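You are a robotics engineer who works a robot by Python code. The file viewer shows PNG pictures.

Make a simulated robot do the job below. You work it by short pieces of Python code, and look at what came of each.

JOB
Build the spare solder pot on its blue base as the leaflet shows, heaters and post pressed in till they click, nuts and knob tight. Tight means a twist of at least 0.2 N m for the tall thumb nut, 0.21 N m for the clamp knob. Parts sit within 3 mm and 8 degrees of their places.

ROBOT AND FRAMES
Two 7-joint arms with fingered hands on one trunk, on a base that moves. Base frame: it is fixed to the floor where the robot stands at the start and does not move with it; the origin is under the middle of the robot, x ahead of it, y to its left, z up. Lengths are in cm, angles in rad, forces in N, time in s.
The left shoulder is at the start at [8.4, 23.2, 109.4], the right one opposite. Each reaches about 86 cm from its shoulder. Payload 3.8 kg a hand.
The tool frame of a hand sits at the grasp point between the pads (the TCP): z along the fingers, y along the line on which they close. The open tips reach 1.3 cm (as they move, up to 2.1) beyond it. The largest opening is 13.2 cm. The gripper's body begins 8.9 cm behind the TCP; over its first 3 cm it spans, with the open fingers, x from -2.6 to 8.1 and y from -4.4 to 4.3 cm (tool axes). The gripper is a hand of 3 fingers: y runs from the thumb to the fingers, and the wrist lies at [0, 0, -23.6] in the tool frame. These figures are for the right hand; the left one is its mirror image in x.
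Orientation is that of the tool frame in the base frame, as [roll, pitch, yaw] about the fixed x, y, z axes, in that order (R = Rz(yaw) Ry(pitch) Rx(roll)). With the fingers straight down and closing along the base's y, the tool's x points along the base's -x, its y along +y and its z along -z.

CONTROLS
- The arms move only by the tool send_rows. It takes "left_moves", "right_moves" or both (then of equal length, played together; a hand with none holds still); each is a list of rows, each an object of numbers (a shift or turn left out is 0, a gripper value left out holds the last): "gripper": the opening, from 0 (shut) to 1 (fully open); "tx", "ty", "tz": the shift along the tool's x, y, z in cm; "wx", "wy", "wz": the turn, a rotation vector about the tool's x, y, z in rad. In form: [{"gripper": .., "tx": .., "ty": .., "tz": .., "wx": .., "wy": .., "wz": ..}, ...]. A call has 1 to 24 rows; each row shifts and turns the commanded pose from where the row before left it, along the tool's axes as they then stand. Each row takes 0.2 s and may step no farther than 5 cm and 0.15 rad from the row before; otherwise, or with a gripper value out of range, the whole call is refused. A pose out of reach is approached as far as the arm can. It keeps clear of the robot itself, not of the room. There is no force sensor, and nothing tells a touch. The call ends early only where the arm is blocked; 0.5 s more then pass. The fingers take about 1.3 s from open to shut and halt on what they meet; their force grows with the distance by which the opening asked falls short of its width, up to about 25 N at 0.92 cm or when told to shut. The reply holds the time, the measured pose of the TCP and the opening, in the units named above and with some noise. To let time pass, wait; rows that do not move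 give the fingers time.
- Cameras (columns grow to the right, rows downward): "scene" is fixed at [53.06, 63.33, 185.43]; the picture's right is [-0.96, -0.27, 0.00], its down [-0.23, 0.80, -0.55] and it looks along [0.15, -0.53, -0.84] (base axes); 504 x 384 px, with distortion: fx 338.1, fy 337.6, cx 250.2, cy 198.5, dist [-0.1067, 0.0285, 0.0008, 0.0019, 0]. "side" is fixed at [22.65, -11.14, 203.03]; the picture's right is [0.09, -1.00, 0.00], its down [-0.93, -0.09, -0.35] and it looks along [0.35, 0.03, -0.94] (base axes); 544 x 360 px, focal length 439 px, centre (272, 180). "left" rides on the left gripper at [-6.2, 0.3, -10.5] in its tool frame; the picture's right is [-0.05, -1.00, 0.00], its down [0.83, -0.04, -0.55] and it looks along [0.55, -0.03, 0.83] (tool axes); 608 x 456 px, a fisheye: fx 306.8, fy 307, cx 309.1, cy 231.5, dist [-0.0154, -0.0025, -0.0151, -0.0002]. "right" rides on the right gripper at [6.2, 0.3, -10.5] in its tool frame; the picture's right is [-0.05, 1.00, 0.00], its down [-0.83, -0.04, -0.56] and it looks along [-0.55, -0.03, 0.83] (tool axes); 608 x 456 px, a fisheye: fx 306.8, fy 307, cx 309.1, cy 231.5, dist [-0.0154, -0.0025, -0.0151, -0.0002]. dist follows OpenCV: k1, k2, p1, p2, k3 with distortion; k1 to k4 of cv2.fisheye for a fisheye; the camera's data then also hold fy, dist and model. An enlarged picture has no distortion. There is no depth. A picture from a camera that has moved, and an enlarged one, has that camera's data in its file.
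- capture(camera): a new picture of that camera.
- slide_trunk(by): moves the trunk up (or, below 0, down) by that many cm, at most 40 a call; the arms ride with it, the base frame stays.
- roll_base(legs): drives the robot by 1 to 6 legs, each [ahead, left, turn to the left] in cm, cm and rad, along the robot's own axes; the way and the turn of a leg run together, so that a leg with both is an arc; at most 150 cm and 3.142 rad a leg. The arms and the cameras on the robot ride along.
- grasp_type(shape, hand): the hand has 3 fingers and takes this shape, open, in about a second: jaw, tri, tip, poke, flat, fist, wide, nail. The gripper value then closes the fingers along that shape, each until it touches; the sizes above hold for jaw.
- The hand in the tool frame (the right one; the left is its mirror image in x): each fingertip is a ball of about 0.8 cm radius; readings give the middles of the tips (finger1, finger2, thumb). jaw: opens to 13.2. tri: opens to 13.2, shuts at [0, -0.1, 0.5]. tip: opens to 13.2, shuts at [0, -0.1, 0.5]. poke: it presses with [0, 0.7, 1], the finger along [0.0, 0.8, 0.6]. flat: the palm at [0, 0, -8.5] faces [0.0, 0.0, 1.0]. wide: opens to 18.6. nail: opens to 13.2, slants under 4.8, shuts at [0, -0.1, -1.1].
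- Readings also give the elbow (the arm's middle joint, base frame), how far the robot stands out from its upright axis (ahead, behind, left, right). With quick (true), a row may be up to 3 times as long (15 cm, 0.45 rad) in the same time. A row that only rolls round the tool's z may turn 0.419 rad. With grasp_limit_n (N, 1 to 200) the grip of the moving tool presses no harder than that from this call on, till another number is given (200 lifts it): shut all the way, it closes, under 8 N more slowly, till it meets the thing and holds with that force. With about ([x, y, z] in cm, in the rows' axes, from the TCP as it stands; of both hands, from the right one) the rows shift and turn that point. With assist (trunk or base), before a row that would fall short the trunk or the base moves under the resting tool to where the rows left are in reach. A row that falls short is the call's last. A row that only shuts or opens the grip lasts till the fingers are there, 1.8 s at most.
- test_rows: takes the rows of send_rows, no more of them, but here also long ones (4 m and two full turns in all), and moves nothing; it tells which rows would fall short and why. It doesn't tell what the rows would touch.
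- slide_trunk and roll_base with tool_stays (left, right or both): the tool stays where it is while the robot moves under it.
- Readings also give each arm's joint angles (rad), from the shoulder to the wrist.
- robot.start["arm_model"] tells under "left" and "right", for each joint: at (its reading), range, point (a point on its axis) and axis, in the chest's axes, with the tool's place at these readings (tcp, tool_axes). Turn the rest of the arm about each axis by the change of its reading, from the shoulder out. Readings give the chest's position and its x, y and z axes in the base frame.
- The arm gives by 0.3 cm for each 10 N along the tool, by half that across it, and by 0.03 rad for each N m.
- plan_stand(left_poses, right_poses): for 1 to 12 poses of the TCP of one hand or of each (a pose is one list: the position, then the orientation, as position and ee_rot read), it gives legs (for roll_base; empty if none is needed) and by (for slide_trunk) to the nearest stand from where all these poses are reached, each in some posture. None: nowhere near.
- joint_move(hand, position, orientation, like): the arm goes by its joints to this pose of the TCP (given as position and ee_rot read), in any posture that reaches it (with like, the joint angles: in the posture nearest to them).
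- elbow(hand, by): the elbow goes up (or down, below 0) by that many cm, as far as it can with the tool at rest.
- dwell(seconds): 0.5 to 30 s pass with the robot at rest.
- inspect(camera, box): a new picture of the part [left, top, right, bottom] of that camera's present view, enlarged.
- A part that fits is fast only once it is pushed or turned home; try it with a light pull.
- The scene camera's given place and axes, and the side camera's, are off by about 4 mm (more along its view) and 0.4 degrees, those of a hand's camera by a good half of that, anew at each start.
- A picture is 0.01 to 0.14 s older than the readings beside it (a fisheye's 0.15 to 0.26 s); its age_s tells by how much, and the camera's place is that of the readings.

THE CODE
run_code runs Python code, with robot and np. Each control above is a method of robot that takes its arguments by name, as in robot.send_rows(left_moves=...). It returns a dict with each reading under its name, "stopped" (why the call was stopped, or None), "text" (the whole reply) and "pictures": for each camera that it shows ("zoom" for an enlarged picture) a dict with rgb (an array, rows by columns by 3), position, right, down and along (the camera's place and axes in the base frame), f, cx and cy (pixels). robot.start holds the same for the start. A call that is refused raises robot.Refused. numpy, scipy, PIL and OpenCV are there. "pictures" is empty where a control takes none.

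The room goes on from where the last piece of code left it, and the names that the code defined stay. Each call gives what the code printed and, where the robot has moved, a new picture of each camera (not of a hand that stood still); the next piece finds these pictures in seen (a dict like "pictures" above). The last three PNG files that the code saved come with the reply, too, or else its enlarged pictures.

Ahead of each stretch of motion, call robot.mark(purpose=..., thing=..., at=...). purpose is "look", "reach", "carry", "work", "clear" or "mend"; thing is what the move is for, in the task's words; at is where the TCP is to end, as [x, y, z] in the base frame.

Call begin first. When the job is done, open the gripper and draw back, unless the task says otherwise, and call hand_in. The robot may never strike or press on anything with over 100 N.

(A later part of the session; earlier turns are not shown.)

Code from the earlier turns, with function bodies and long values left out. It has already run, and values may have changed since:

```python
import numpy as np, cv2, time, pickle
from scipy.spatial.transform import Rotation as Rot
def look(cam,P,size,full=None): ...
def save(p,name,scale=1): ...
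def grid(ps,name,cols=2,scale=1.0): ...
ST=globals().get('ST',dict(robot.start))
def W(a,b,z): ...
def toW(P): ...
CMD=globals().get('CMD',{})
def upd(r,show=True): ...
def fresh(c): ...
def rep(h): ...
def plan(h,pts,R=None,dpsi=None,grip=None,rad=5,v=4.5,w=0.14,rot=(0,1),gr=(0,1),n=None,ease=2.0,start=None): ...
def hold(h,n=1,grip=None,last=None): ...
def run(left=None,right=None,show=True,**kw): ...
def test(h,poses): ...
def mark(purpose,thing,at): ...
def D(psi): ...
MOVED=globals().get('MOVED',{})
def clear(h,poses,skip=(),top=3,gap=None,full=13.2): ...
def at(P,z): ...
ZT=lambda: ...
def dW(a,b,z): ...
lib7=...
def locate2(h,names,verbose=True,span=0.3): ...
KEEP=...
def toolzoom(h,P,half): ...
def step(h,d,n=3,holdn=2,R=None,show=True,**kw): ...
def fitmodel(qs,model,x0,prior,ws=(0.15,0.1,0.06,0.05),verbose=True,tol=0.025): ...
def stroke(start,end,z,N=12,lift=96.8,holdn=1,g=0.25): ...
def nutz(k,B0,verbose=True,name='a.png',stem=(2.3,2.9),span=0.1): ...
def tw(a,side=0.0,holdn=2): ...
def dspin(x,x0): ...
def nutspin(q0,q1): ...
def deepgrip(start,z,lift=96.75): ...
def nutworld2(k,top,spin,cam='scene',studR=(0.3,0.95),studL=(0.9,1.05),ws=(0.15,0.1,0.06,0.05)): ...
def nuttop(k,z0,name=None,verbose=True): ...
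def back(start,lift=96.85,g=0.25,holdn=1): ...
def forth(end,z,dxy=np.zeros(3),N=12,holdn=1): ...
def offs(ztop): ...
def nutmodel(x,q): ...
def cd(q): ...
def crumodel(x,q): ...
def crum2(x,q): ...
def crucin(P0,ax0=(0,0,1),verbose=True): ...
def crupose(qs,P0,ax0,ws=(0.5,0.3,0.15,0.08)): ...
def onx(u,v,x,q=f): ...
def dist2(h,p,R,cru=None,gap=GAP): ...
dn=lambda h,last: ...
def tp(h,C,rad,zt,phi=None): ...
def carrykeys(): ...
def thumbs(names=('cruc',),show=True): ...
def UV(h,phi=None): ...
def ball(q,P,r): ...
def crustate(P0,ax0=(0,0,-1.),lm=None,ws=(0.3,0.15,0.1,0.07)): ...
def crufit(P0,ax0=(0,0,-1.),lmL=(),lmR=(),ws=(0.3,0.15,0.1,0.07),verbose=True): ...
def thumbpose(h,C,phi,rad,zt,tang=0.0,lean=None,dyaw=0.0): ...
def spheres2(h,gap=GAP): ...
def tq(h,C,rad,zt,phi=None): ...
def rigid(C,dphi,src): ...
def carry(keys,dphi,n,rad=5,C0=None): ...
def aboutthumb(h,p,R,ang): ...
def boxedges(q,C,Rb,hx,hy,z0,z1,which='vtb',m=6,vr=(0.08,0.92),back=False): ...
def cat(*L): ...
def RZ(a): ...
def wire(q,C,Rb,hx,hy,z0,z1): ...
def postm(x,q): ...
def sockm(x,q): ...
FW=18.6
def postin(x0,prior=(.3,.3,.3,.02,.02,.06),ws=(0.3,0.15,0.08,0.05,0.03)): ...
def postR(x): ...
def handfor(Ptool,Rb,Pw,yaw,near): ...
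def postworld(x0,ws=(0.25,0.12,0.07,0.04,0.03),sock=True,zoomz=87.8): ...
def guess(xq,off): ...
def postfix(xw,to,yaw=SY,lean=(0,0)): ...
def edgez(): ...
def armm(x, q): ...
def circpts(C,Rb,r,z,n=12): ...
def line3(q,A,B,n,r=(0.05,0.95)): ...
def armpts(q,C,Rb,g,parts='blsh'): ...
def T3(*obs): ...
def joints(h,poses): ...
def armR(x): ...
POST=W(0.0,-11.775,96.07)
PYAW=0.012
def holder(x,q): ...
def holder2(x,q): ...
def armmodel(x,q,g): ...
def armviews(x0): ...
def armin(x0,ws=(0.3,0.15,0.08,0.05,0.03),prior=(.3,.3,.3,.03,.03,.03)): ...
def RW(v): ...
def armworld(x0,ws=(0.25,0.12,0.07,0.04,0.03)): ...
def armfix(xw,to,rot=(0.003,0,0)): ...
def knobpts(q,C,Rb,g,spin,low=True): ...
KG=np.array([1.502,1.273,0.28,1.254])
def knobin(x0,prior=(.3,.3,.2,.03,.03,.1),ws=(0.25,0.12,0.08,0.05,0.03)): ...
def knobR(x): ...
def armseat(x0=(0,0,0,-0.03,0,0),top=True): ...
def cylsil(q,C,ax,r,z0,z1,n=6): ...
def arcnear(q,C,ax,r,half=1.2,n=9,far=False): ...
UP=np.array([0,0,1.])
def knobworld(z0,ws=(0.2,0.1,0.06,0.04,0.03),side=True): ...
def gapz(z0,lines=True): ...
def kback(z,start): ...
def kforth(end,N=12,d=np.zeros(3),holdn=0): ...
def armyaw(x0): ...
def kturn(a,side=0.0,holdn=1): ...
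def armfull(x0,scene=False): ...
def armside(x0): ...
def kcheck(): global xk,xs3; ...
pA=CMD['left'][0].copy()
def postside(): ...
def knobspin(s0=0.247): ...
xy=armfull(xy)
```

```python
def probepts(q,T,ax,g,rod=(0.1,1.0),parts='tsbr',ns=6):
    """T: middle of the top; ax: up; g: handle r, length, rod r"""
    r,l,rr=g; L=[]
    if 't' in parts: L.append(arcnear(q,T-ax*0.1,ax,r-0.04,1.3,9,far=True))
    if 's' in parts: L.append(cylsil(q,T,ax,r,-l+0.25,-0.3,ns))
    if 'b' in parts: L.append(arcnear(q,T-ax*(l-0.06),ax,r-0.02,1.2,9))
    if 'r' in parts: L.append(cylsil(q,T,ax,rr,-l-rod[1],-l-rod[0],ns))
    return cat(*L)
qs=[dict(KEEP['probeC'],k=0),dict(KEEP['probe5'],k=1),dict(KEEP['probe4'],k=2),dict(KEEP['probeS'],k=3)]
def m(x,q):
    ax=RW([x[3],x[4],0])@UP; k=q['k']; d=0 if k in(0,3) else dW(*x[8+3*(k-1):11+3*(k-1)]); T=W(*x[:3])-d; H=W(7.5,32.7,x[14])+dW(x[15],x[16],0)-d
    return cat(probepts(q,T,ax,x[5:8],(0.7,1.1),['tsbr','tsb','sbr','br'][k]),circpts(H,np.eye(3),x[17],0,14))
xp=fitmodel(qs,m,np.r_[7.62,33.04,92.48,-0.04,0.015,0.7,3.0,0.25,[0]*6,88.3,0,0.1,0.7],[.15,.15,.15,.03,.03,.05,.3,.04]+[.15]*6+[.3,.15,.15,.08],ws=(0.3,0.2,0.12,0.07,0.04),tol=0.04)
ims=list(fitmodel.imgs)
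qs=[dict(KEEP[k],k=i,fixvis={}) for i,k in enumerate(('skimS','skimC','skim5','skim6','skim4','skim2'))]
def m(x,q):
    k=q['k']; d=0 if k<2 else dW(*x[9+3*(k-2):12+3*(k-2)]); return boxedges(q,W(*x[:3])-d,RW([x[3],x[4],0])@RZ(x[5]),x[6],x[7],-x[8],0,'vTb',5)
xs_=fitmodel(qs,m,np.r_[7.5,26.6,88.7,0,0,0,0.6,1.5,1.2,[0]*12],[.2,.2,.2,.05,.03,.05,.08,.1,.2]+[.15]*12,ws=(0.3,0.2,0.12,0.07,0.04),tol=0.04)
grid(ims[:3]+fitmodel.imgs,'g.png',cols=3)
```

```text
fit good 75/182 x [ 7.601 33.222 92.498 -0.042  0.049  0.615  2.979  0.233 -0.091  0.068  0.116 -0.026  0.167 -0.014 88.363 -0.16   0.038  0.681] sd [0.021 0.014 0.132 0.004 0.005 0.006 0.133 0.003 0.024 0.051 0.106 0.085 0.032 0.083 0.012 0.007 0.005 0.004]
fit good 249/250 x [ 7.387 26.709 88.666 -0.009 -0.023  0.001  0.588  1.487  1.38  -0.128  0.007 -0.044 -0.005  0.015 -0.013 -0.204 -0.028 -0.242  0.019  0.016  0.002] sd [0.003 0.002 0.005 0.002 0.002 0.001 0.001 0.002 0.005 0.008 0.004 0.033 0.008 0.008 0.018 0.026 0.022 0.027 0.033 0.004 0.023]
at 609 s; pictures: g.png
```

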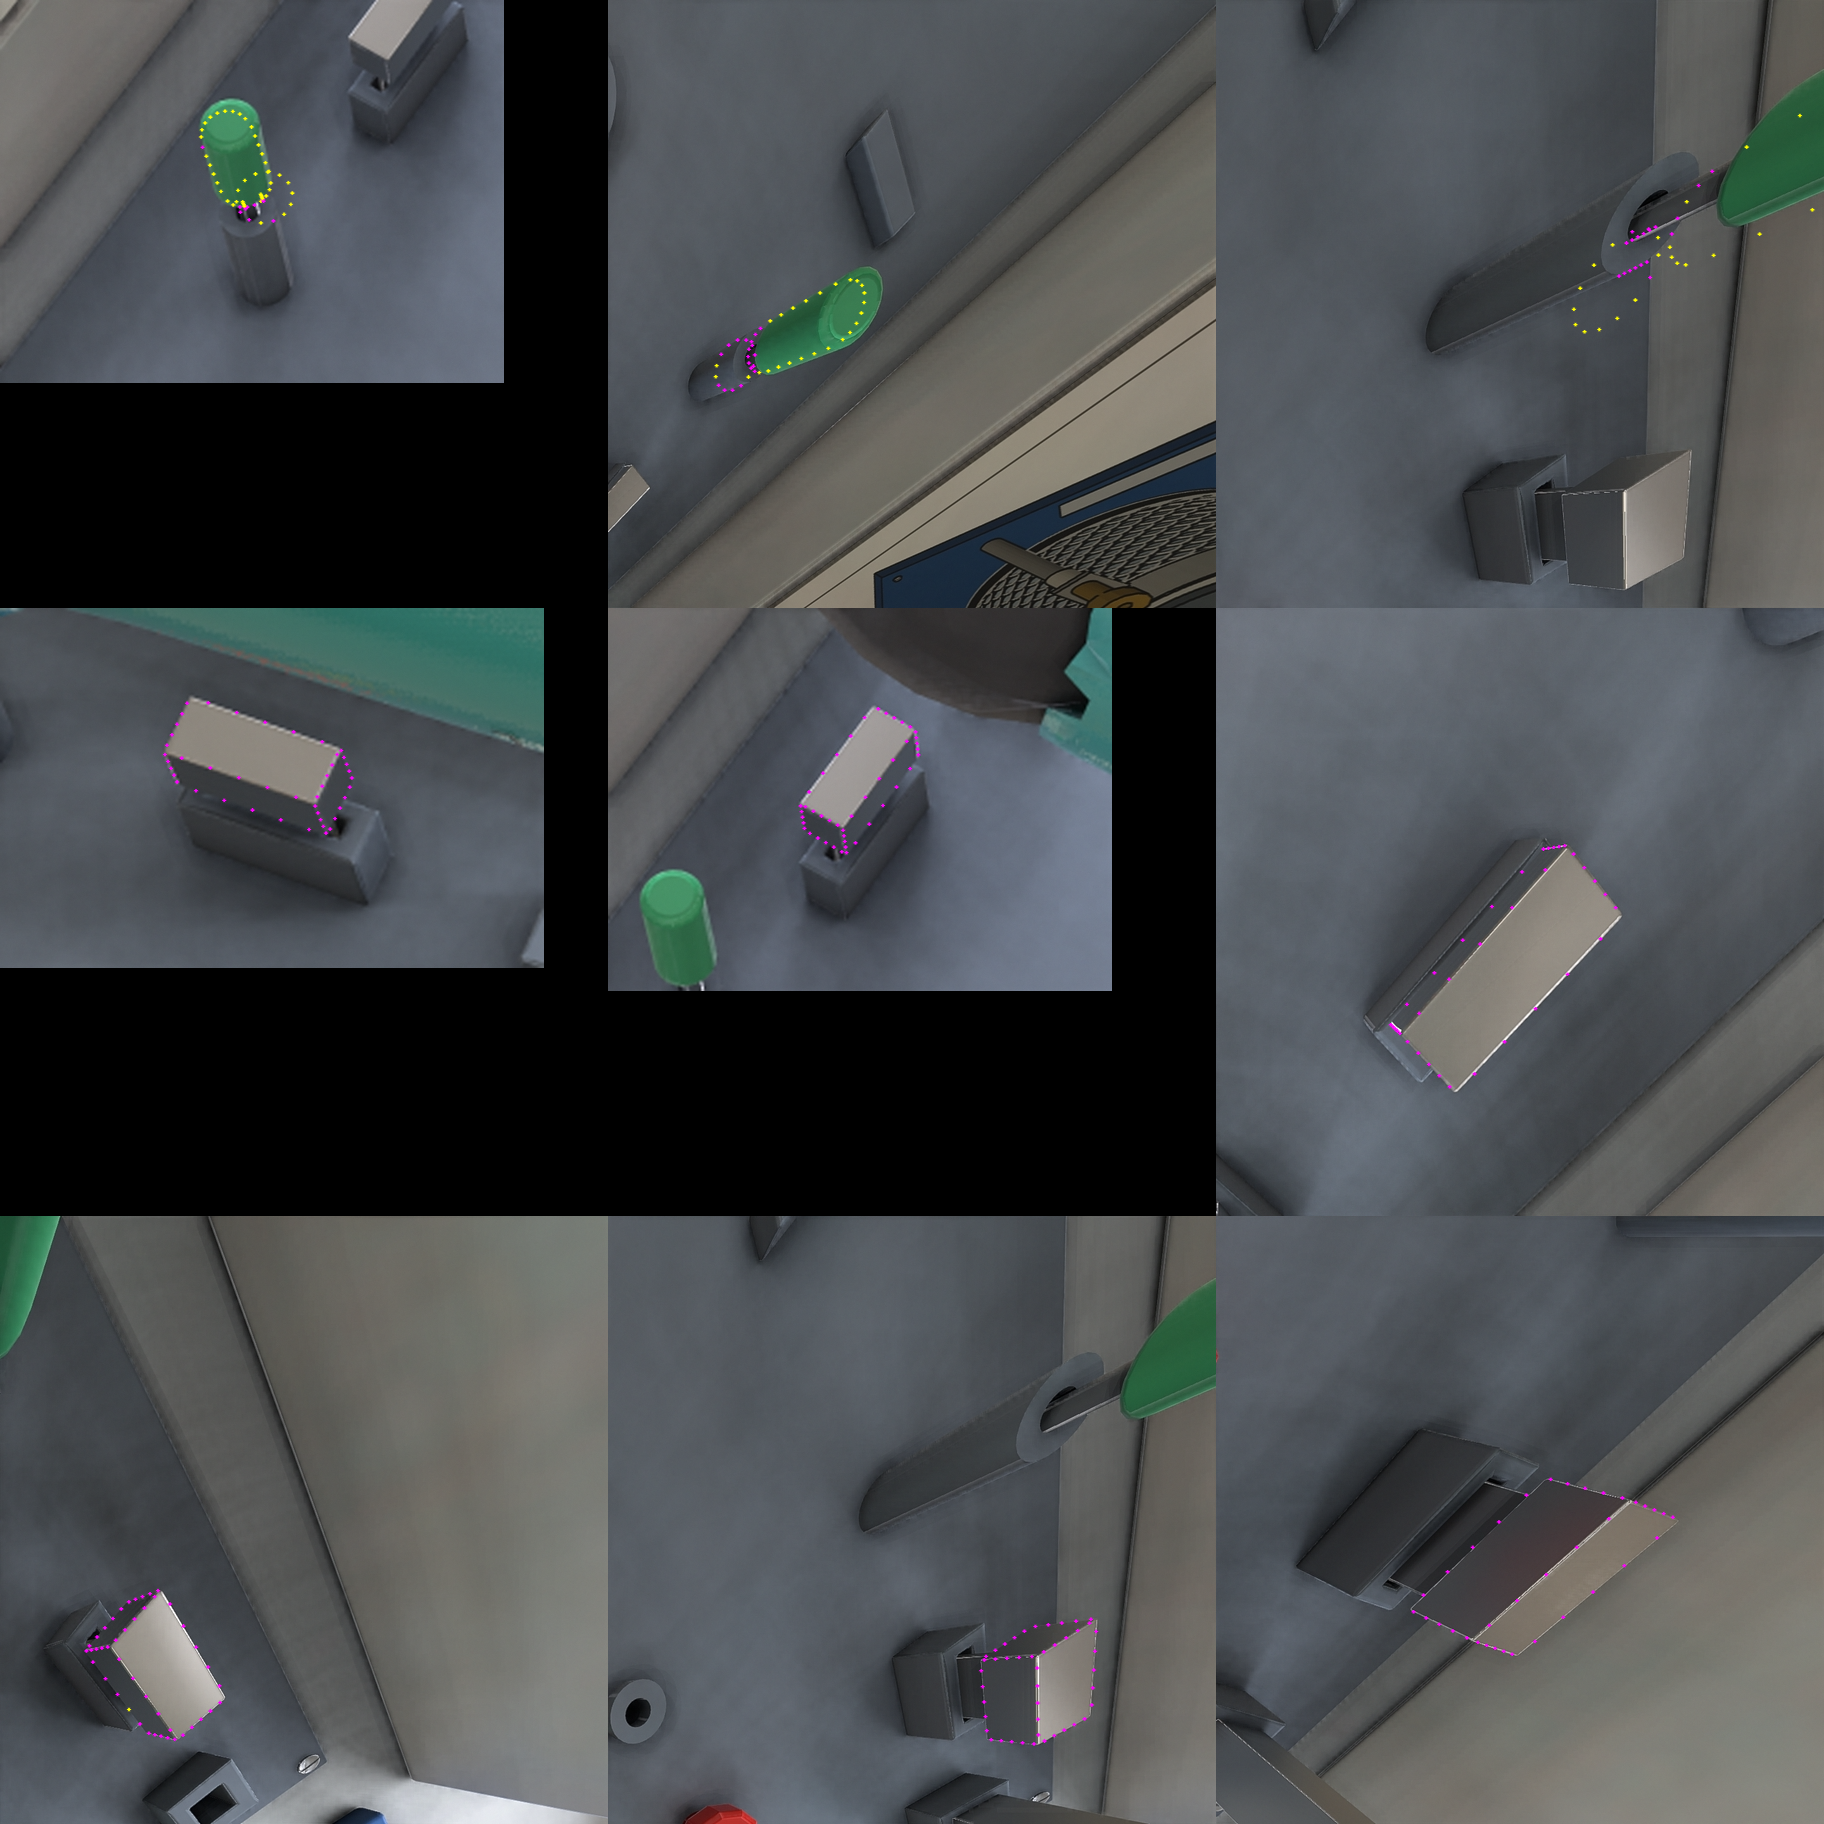

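```python
src=lib7[lib7.index('def edges'):lib7.index('def gradscore')].replace("&(v[...,1]>v[...,2]-12))","&(v[...,1]>v[...,2]-12)&((v[...,1]-v[...,2])<0.45*(v[...,1]-v[...,0])))")
exec(src)
SK0=xs_[:9].copy()
qs=[dict(KEEP['probeC'],k=0),dict(KEEP['probe5'],k=1),dict(KEEP['probe4'],k=2),dict(KEEP['probeS'],k=3)]
def m(x,q):
    ax=RW([x[3],x[4],0])@UP; k=q['k']; d=0 if k in(0,3) else dW(*x[8+3*(k-1):11+3*(k-1)]); T=W(*x[:3])-d
    return probepts(q,T,ax,x[5:8],(0.8,1.2),['tsb','tsb','sbr','br'][k])
xp=fitmodel(qs,m,np.r_[7.62,33.04,92.48,0,0.015,0.7,3.0,0.25,-0.13,0,-0.04,-0.2,-0.03,-0.24],[.15,.15,.15,.03,.03,.05,.3,.04]+[.05]*6,ws=(0.3,0.2,0.12,0.07,0.04),tol=0.04)
grid(fitmodel.imgs,'g.png',cols=2)
```

```text
fit good 71/114 x [ 7.56  33.067 92.8    0.033  0.008  0.686  3.179  0.204 -0.148  0.012 -0.047 -0.231  0.011 -0.278] sd [0.011 0.013 0.023 0.004 0.002 0.004 0.031 0.002 0.014 0.022 0.042 0.032 0.014 0.031]
at 609 s; pictures: g.png
```

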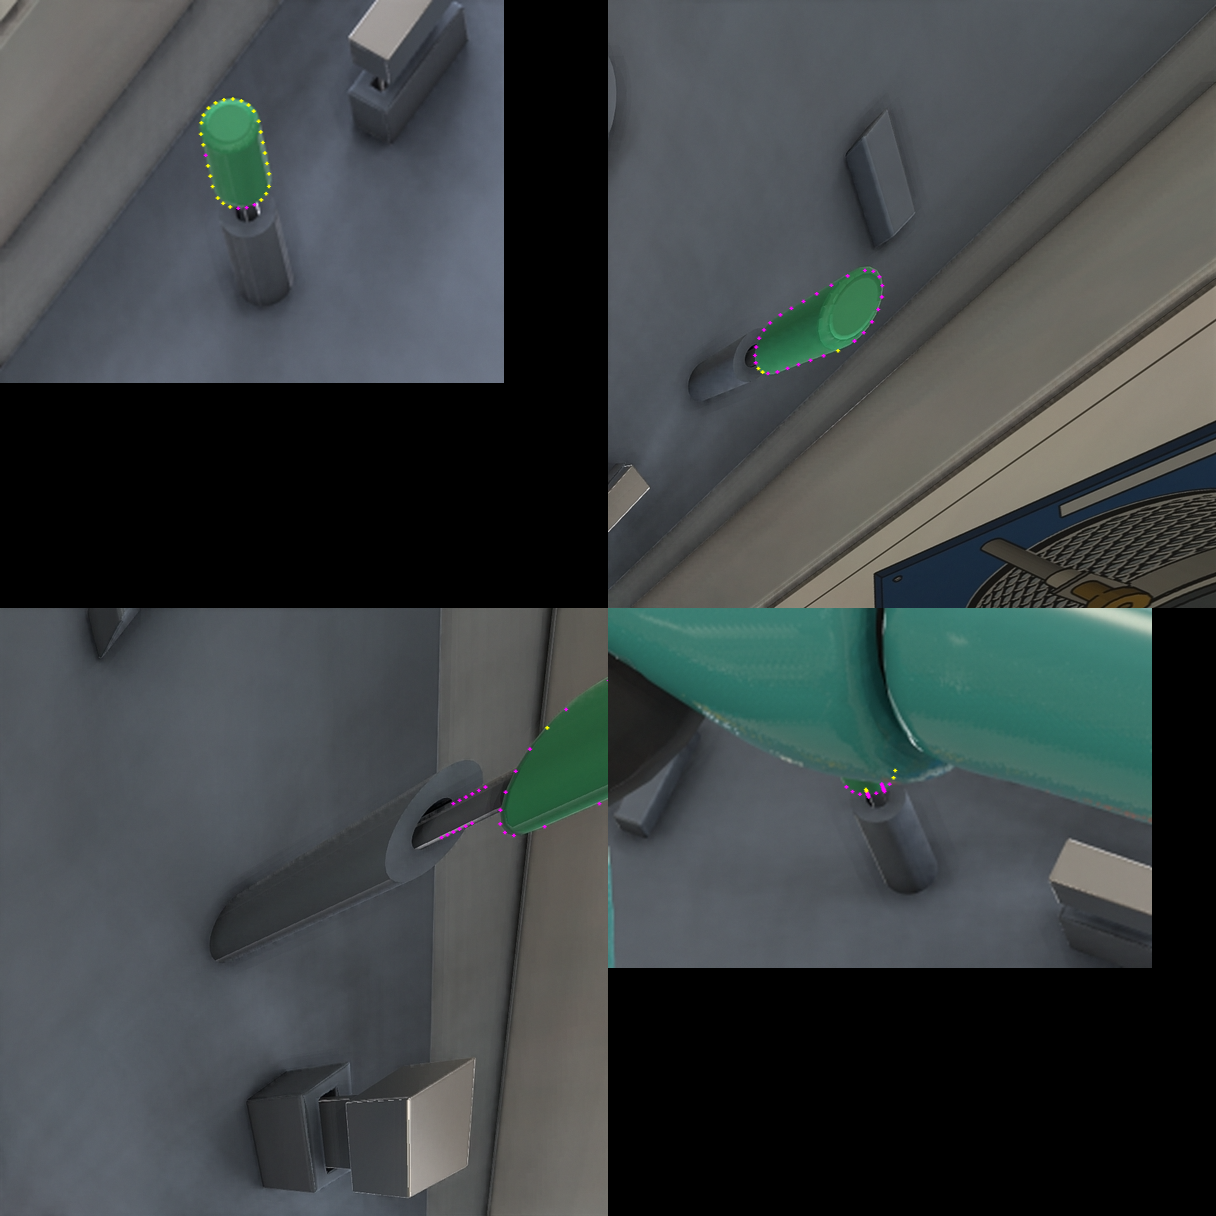

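```python
PROBE0=W(7.56,33.07,92.7); PG=np.array([0.69,3.1,0.235])
MOVED['probe']=(7.56,33.07,0.75,92.75); MOVED['skim']=(7.39,26.71,1.6,88.7)
OFFP=dW(-0.25,-0.28,-0.15)
Rg=D(-np.pi/2); Pg=at(PROBE0+dW(0,0.03,0),91.95)-Rg@np.array([0,0.28,0])-OFFP
A=plan('left',[pA+dW(-0.1,0,0)],n=3)
p0=A[-1][0]
L=plan('left',[at(p0,100.3),W(3.5,16,100.3),at(Pg,96.5),Pg],R=Rg,grip=3.0/FW,start=A[-1],rad=[1.8,6,2.5],v=3.6,gr=(0.2,0.7),ease=2.5); L+=[L[-1]]*2
print([tuple(toW(x[0]).round(1).tolist()) for x in L]); print(clear('left',L,full=FW,top=6)); r=test('left',A+L); Q=joints('left',L)
print(dist2('left',Pg+OFFP,Rg,None,3.0))
```

```text
[(0.0, 1.6, 97.7), (0.1, 1.9, 99.7), (0.8, 5.0, 100.3), (1.6, 8.3, 100.3), (2.4, 11.6, 100.3), (3.2, 14.9, 100.1), (4.0, 18.1, 99.7), (4.8, 21.4, 99.1), (5.5, 24.6, 98.4), (6.2, 27.8, 97.7), (7.0, 31.1, 97.0), (7.5, 33.3, 94.8), (7.5, 33.4, 92.8), (7.5, 33.4, 92.1), (7.5, 33.4, 92.1), (7.5, 33.4, 92.1)]
[('bar7', (0.73, 0)), ('bar6', (0.74, 0)), ('probe', (0.8, 15)), ('bar5', (1.29, 0)), ('cruc', (1.34, 0)), ('drip', (1.34, 0))]
left 19 rows: every row is in reach
left fingertips at the last pose, as now bent (base frame): [[81.6, 20.4, 91.5], [82.1, 22.8, 91.5], [76.4, 23.1, 91.6]]
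left min [ 1.85  0.75 -1.2   1.81 -1.37  1.6  -2.37] max [ 2.2   1.52 -1.12  1.92 -1.24  1.77 -1.55] end [ 1.85  1.52 -1.2   1.86 -1.37  1.6  -2.36]
{'box': 2.79, 'leaf': 2.64, 'rim': 17.39, 'mesh': 19.57, 'nuts': 14.37, 'post': 3.97}
at 609 s; pictures: scene, side
```

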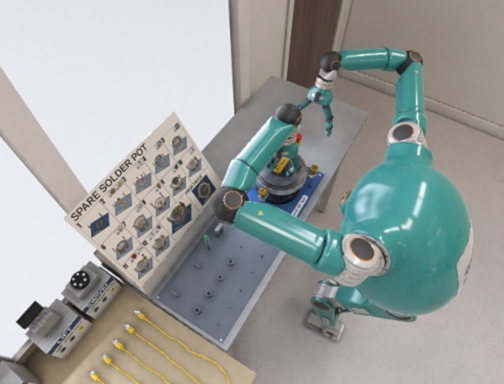

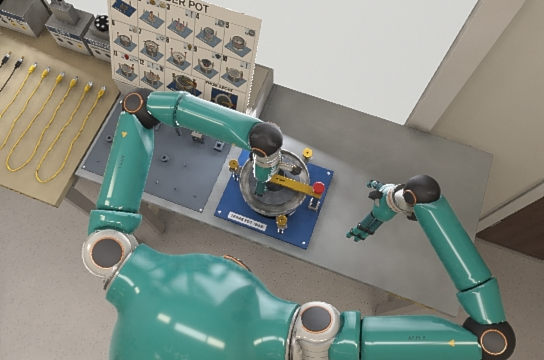

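```python
mark('clear','arm',p0); run(left=A+[A[-1]])
xy=armfull(np.r_[-0.01,-0.025,0,-0.002,0,-0.018])
hole=toW(POST+dW(*xy[:3])+RW(xy[3:6])@RZ(PYAW)@[0,13.4,0.78])
if abs(hole[0])<0.17:
    mark('reach','probe',Pg); run(left=L)
    def probein(x0,prior=(.3,.3,.3,.04,.04),ws=(0.3,0.15,0.08,0.05,0.03),rod=(1.3,1.7),parts='tsbr'):
        fresh('left'); x0=np.array(x0,float); q=toolzoom('left',x0[:3]+[0,0,3.0],62)
        def m(x,q): return probepts(q,x[:3],Rot.from_rotvec([x[3],x[4],0]).apply([0,0,-1.]),PG,rod,parts,9)
        x=fitmodel([q],m,x0,prior,ws=ws,verbose=False); probein.im=fitmodel.imgs[0]; print('probe in hand',x.round(3),'good %.2f'%fitmodel.good,'sd',fitmodel.sd.round(3),'tips',ST['left_fingertips']); return x
    xpr=probein([0,0.28,-0.75,0,0],parts='tsb')
    xs2=armseat((-0.01,-0.025,0,-0.002,0,xy[5]),top=False)
    grid([probein.im]+armseat.ims[2::2],'g.png',cols=3)
```

```text
left W[-0.17  1.22 97.16] psi -1.578 tilt [-0.0006  0.0002] gap 3.73 | meas-cmd W[-0.19 -0.38  0.13] rot [0.0002 0.0006 0.0025] | q [ 2.18  0.74 -1.18  1.83 -1.3   1.69 -1.55] t 610.1
arm [ 0.003 -0.031 -0.002] rot [-0.0028 -0.0045 -0.0256] cam [ 0.166 -0.031 -0.044 -0.002] round hole [ 0.18  1.59 96.81] good 0.82 age 0.176
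at 610 s; pictures: scene, left, side, 2357_zoom.png, 2358_zoom.png, 2359_zoom.png
```

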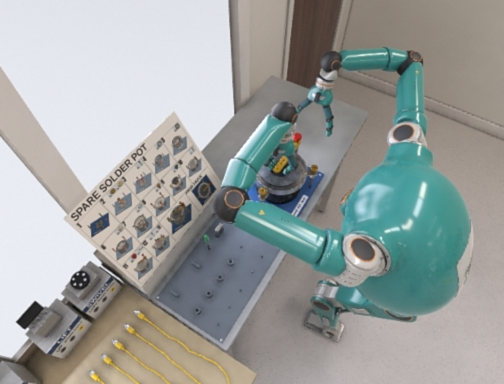

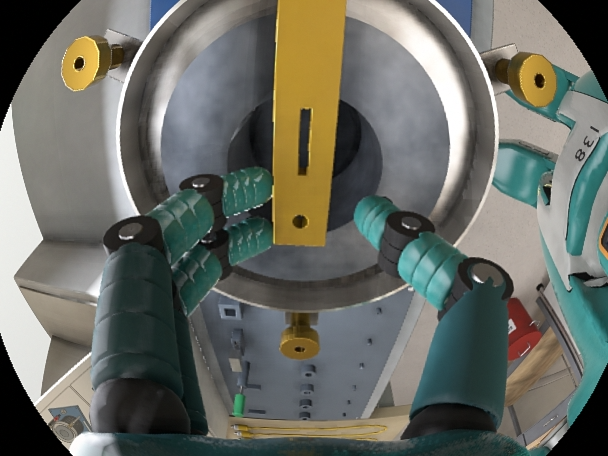

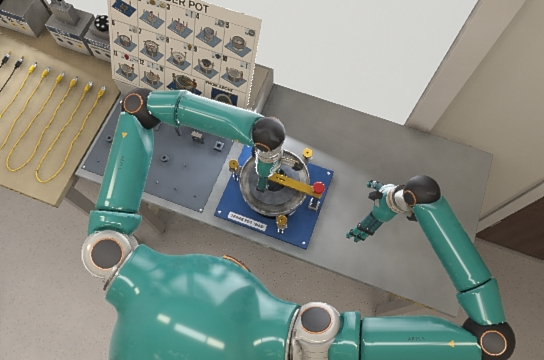

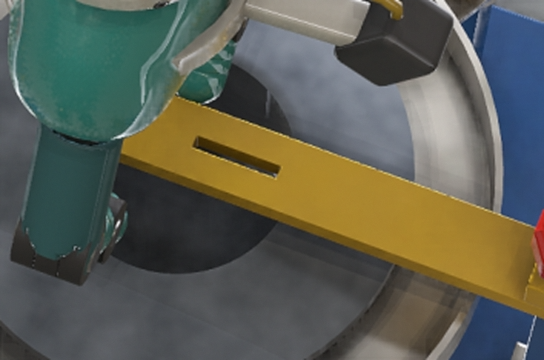

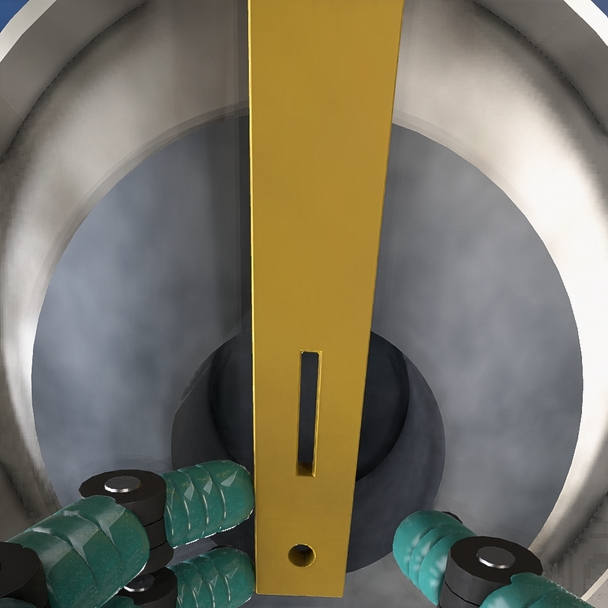

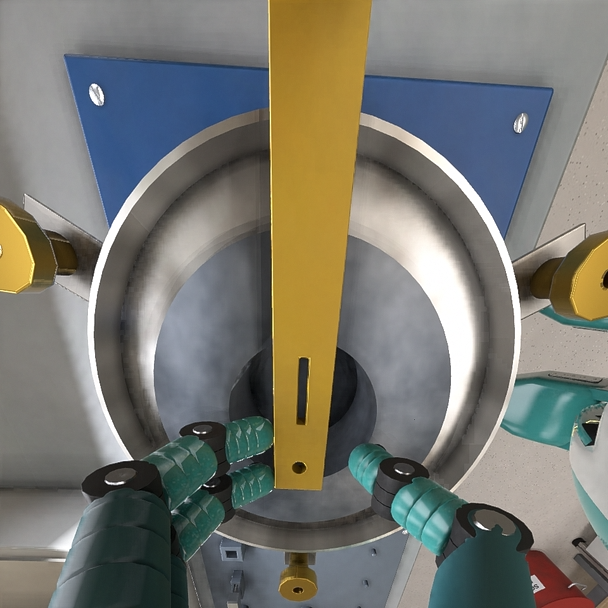

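```python
p0=CMD['left'][0]
L=plan('left',[at(p0+dW(0.5,0,0),100.3),W(3.5,16,100.3),at(Pg,96.5),Pg],R=Rg,grip=3.0/FW,rad=[1.8,6,2.5],v=3.6,gr=(0.2,0.7),ease=2.5); L+=[L[-1]]*2
mark('reach','probe',Pg); run(left=L)
def probein(x0,prior=(.3,.3,.3,.04,.04),ws=(0.3,0.15,0.08,0.05,0.03),rod=(1.3,1.7),parts='tsbr'):
    fresh('left'); x0=np.array(x0,float); q=toolzoom('left',x0[:3]+[0,0,3.0],62)
    def m(x,q): return probepts(q,x[:3],Rot.from_rotvec([x[3],x[4],0]).apply([0,0,-1.]),PG,rod,parts,9)
    x=fitmodel([q],m,x0,prior,ws=ws,verbose=False); probein.im=fitmodel.imgs[0]; print('probe in hand',x.round(3),'good %.2f'%fitmodel.good,'sd',fitmodel.sd.round(3),'tips',ST['left_fingertips']); return x
xpr=probein([0,0.28,-0.75,0,0],parts='tsb')
pt,Rt=locate2('left',['hh0','hh1'],span=0.4); print('probe top by the map',(Rt.T@(PROBE0-pt)).round(2))
xs2=armseat((-0.01,-0.025,0,-0.002,0,xy[5]),top=False)
print('round hole',toW(POST+dW(*xs2[:3])+RW(xs2[3:6])@RZ(PYAW)@[0,13.4,0.78]).round(2))
grid([probein.im]+armseat.ims[2::2],'g.png',cols=3)
```

```text
left W[ 7.24 33.04 92.05] psi -1.567 tilt [-0.0021 -0.0056] gap 3.01 | meas-cmd W[-0.29 -0.34 -0.05] rot [-0.0056  0.0022  0.0035] | q [ 1.76  1.51 -1.1   1.86 -1.39  1.63 -2.35] t 613.5
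probe in hand [-0.033  0.156 -0.972 -0.     0.006] good 0.64 sd [0.041 0.007 0.051 0.003 0.008] tips [[-1.27, 2.39, 0.46], [1.14, 2.32, 0.52], [0.04, -2.43, 0.41]]
locate left  hh0 40/40 hh1 0/40 shift [ 0.074 -0.07  -0.106 -0.    -0.    -0.   ] true-cmd [-0.167 -0.289 -0.251]
probe top by the map [-0.02  0.19 -0.85]
arm [ 0.013 -0.022 -0.02 ] rot [ 0.002   0.0001 -0.0254] cam [-0.03 -0.03  0.04] block h 2.27 stud top [  0.   -11.77  99.45] good 0.78
round hole [ 0.19  1.6  96.86]
at 613 s; pictures: scene, left, side, g.png
```

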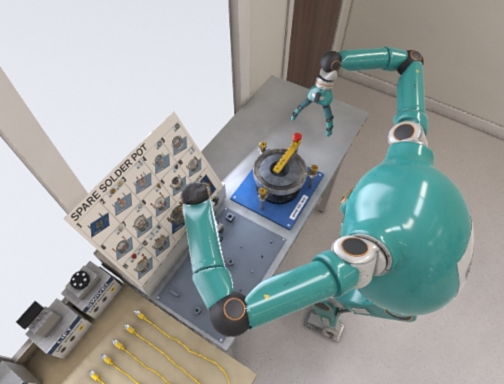

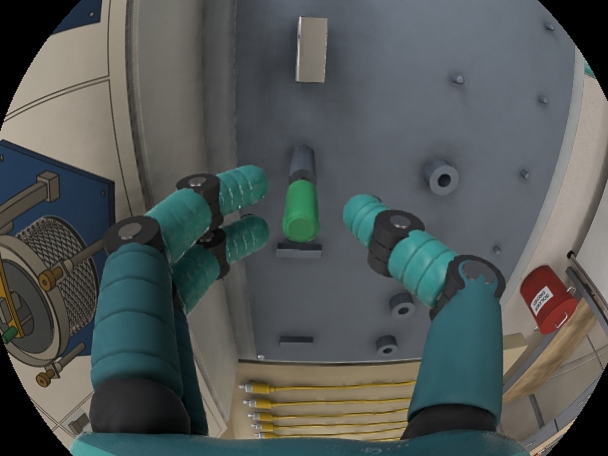

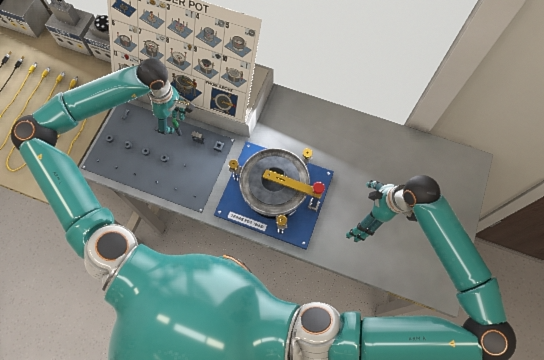

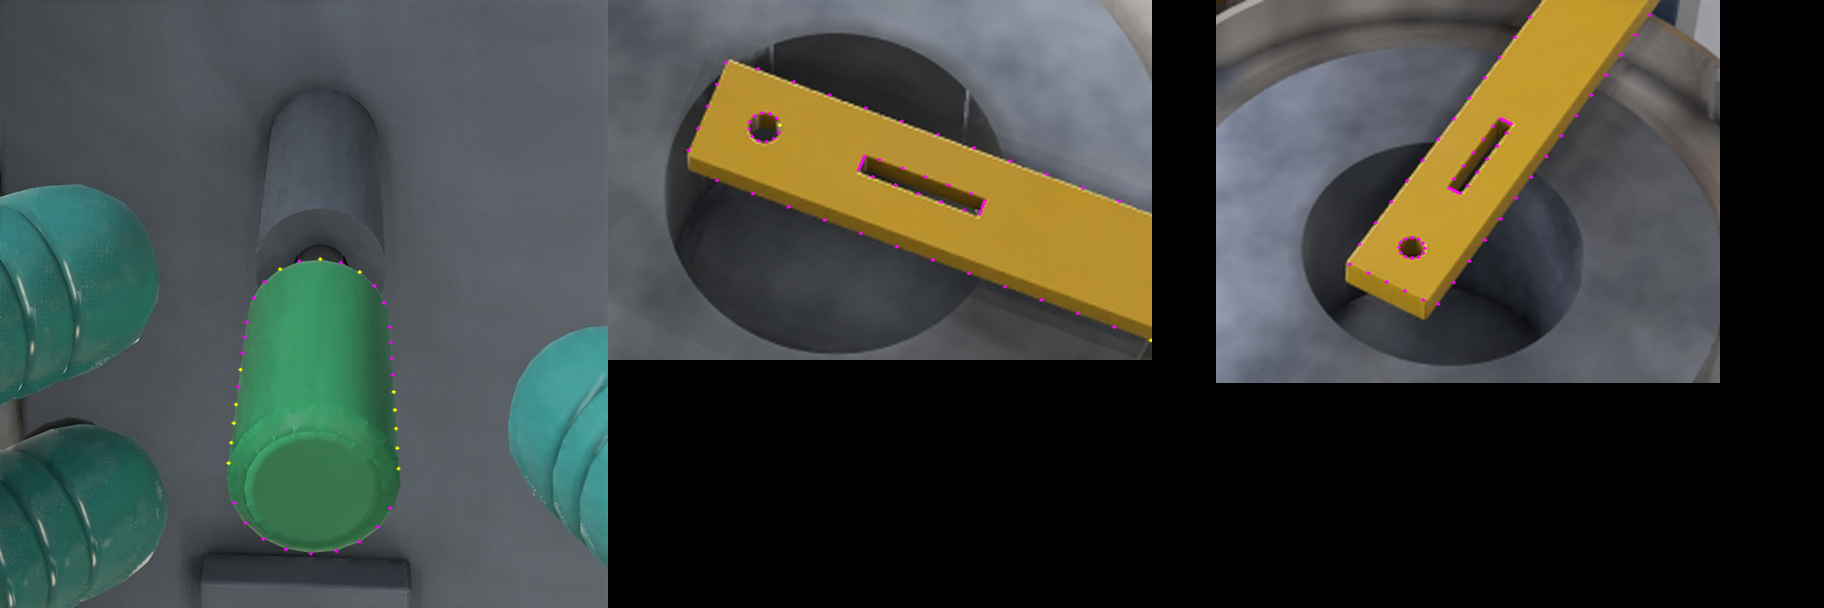

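```python
p,R=CMD['left']; p1=p+R@np.array([-0.02,-0.13,0.0])
a=plan('left',[p1],grip=1.6/FW,n=2)
mark('reach','probe',p1)
run(left=a+[a[-1]]+hold('left',3,grip=0,last=a[-1]),grasp_limit_n=9)
xpr=probein([0,0.28,-0.9,0,0],parts='tsb'); save(probein.im,'g.png')
```

```text
left W[ 7.17 33.07 92.06] psi -1.567 tilt [-0.0021 -0.0056] gap 0.50 | meas-cmd W[-0.23 -0.29 -0.04] rot [-0.0056  0.0022  0.0035] | q [ 1.76  1.51 -1.1   1.86 -1.39  1.63 -2.35] t 616.2
probe in hand [ 0.019  0.357 -0.994  0.023  0.009] good 0.31 sd [0.077 0.014 0.088 0.007 0.014] tips [[-1.23, 0.98, 0.5], [1.3, 0.94, 0.52], [0.0, -0.99, 0.3]]
at 616 s; pictures: scene, left, side, g.png
```

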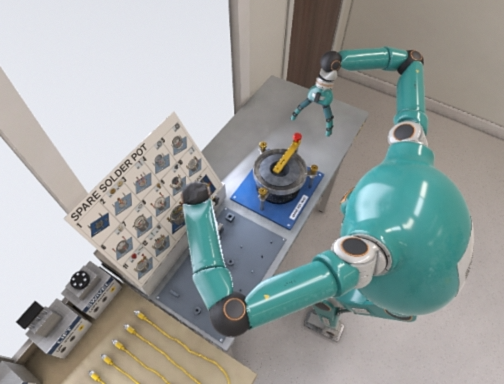

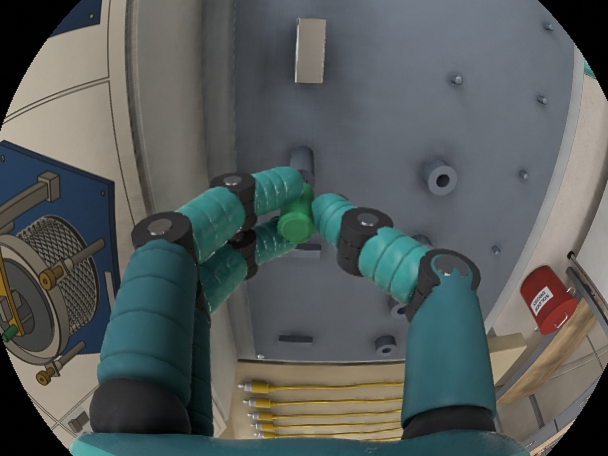

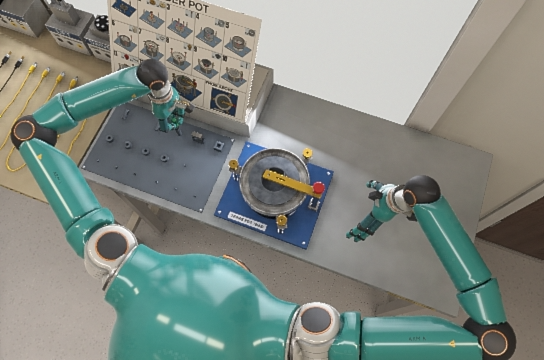

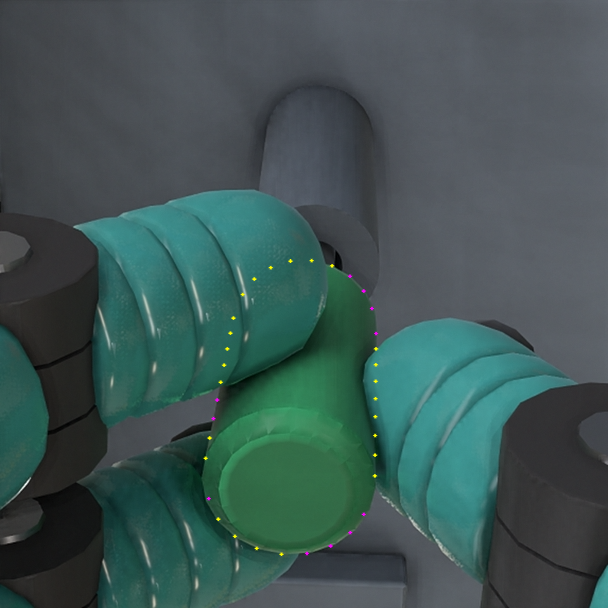

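```python
XARM=np.r_[xs2[:3],0,0,xs2[5]]; RA=RZ(PYAW+XARM[5]); CA=POST+dW(XARM[0],XARM[1],0)
HOLE=CA+RA@[0,13.4,0.78]; SLOT=CA+RA@[0,10.1,0.78]; print(toW(HOLE).round(2),toW(SLOT).round(2))
LP=8.4
def probeax(x): return Rot.from_rotvec([x[3],x[4],0]).apply([0,0,-1.])
tip=xpr[:3]-LP*probeax(xpr)
OFFS=dW(-0.1,-0.3,-0.03)
R=D(-np.pi/2)@Rot.from_rotvec([-0.03,0,0]).as_matrix(); p=HOLE+[0,0,1.2]-R@tip-OFFS
p0=CMD['left'][0]
L=plan('left',[at(p0,99.3),W(4.5,20,106.2),at(p,106.6),p],R=R,rad=[2.3,6,1.0],v=3.3,rot=(0.3,0.8),ease=3); L+=[L[-1]]*2
print([tuple(toW(x[0]+x[1]@tip).round(1).tolist()) for x in L]); print(clear('left',L,skip=('probe',),gap=0.5,top=4)); r=test('left',L)
mark('carry','probe',p); run(left=L)
for c in('side','scene','right','left'): fresh(c)
grid([look('left',HOLE+[0,0,3],6),look('side',HOLE+[0,0,2],7),look('scene',HOLE+[0,0,2],8),look('right',HOLE+[0,0,3],12)],'g.png'); print(ST['left_fingertips'])
```

```text
[ 0.19  1.6  96.85] [ 0.15 -1.7  96.85]
[(7.6, 33.5, 85.2), (7.6, 33.5, 86.8), (7.6, 33.5, 89.5), (7.3, 32.3, 92.3), (6.7, 29.6, 93.9), (6.1, 26.8, 95.3), (5.6, 24.1, 96.7), (4.9, 21.1, 97.8), (4.3, 18.1, 98.5), (3.6, 15.1, 98.9), (2.8, 12.0, 99.0), (2.1, 8.9, 99.1), (1.3, 5.8, 99.1), (0.6, 3.2, 99.2), (0.3, 2.0, 98.6), (0.3, 1.9, 98.1), (0.3, 1.9, 98.1), (0.3, 1.9, 98.1)]
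[('leaflet', (3.93, 0)), ('skim', (4.41, 0)), ('bar7', (7.22, 15)), ('bar6', (7.28, 17))]
left 18 rows: every row is in reach
left fingertips at the last pose, as now bent (base frame): [[64.3, -7.5, 105.1], [64.9, -5.2, 105.0], [62.6, -5.8, 105.2]]
left W[ -0.24   1.41 105.46] psi -1.570 tilt [ 0.0221 -0.0123] gap 0.43 | meas-cmd W[-0.14 -0.4  -0.02] rot [-0.0043  0.0068  0.0005] | q [ 2.4   0.79 -1.23  1.73 -1.13  1.73 -1.61] t 619.9
[[-1.23, 0.98, 0.5], [1.3, 0.94, 0.52], [-0.04, -1.03, 0.41]]
at 620 s; pictures: scene, left, side, g.png
```

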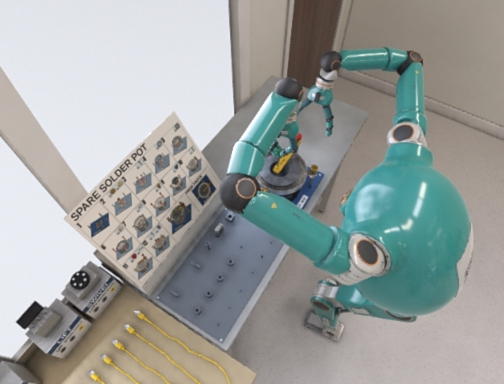

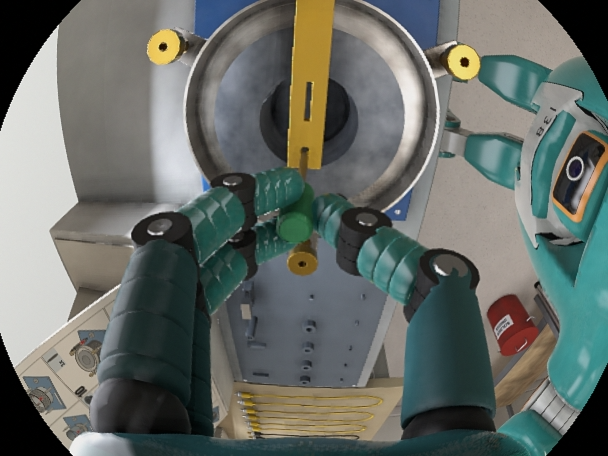

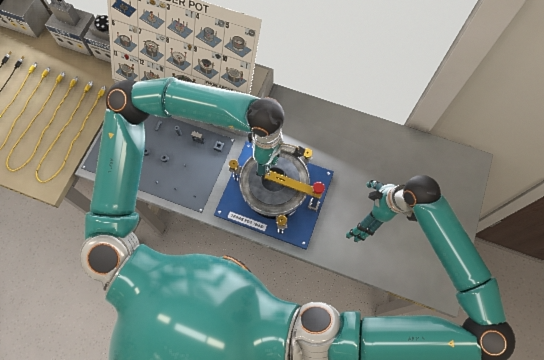

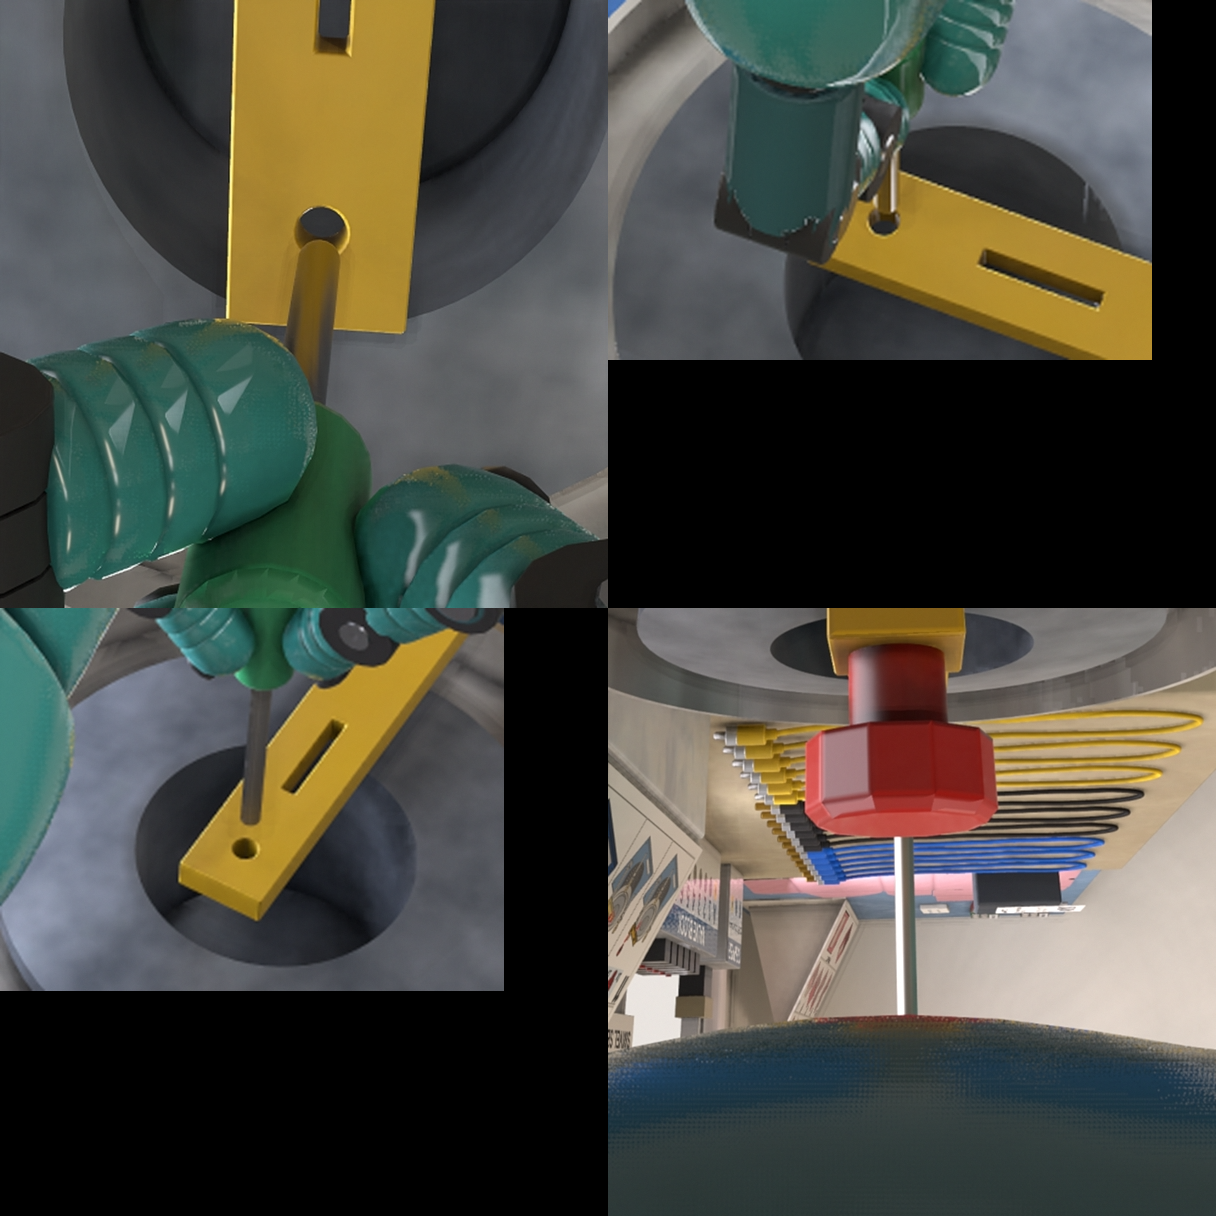

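```python
def probeworld(x0,ws=(0.2,0.1,0.06,0.04,0.03)):
    for c in('left','side','scene','right'): fresh(c)
    z0=x0[2]; qs=[dict(look('left',HOLE+[0,0,max(1.5,z0+2.2)],6),k=0),dict(look('side',HOLE+[0,0,1.5],5),k=1),dict(look('scene',HOLE+[0,0,max(1.5,z0+2.0)],6),k=2)]
    for q in qs: q['fixvis']={}
    lo=max(0.15,0.25-z0)
    def m(x,q):
        k=q['k']; d=dW(*x[5+3*k:8+3*k]); ax=RW([x[3],x[4],0])@UP; B=HOLE+dW(*x[:3])-d; C=CA-d; P=lambda *v:C+RA@np.array(v)
        L=[cylsil(q,B,ax,x[14],lo,[max(lo+.3,2.2),max(lo+.3,3.0),4.6][k],9)]
        if z0>0.1: L.append(arcnear(q,B+ax*0.04,ax,x[14]-0.015,1.1,7))
        if z0>0.1 or k==2: L.append(arcnear(q,P(0,13.4,0.78),UP,0.305,1.5,9))
        L+=[boxedges(q,P(0,10.1,0),RA,0.19,1.26,0,0.78,'T')]
        if k!=1: L+=[line3(q,P(-1.08,14.6,0.77),P(1.08,14.6,0.77),6),line3(q,P(1.09,10,0.76),P(1.09,14.5,0.76),8)]
        if k==0: L+=[line3(q,P(-1.09,10,0.76),P(-1.09,14.5,0.76),8)]
        if k==1: L+=[line3(q,P(-1.1,9,0.02),P(-1.1,12.8,0.02),8)]
        if k==2: L+=[arcnear(q,B+ax*(LP-3.1+0.06),ax,0.67,1.2,9)]
        return cat(*L)
    x=fitmodel(qs,m,np.r_[x0[:5],[0]*9,0.24],[.2,.2,.2,.03,.03]+[.12]*3+[.02]*6+[.02],ws=ws,verbose=False,tol=0.035); probeworld.ims=list(fitmodel.imgs)
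    print('tip',x[:3].round(3),'rot',x[3:5].round(3),'cam',x[5:8].round(2),'r %.3f good %.2f'%(x[14],fitmodel.good),'sd',fitmodel.sd[:5].round(3)); return x
xw=probeworld([0,0,1.15,0,0])
grid(probeworld.ims,'g.png',cols=3)
```

```text
tip [-0.027 -0.063  1.041] rot [0.008 0.016] cam [ 0.06 -0.05 -0.11] r 0.237 good 0.87 sd [0.003 0.003 0.006 0.001 0.001]
at 620 s; pictures: g.png
```

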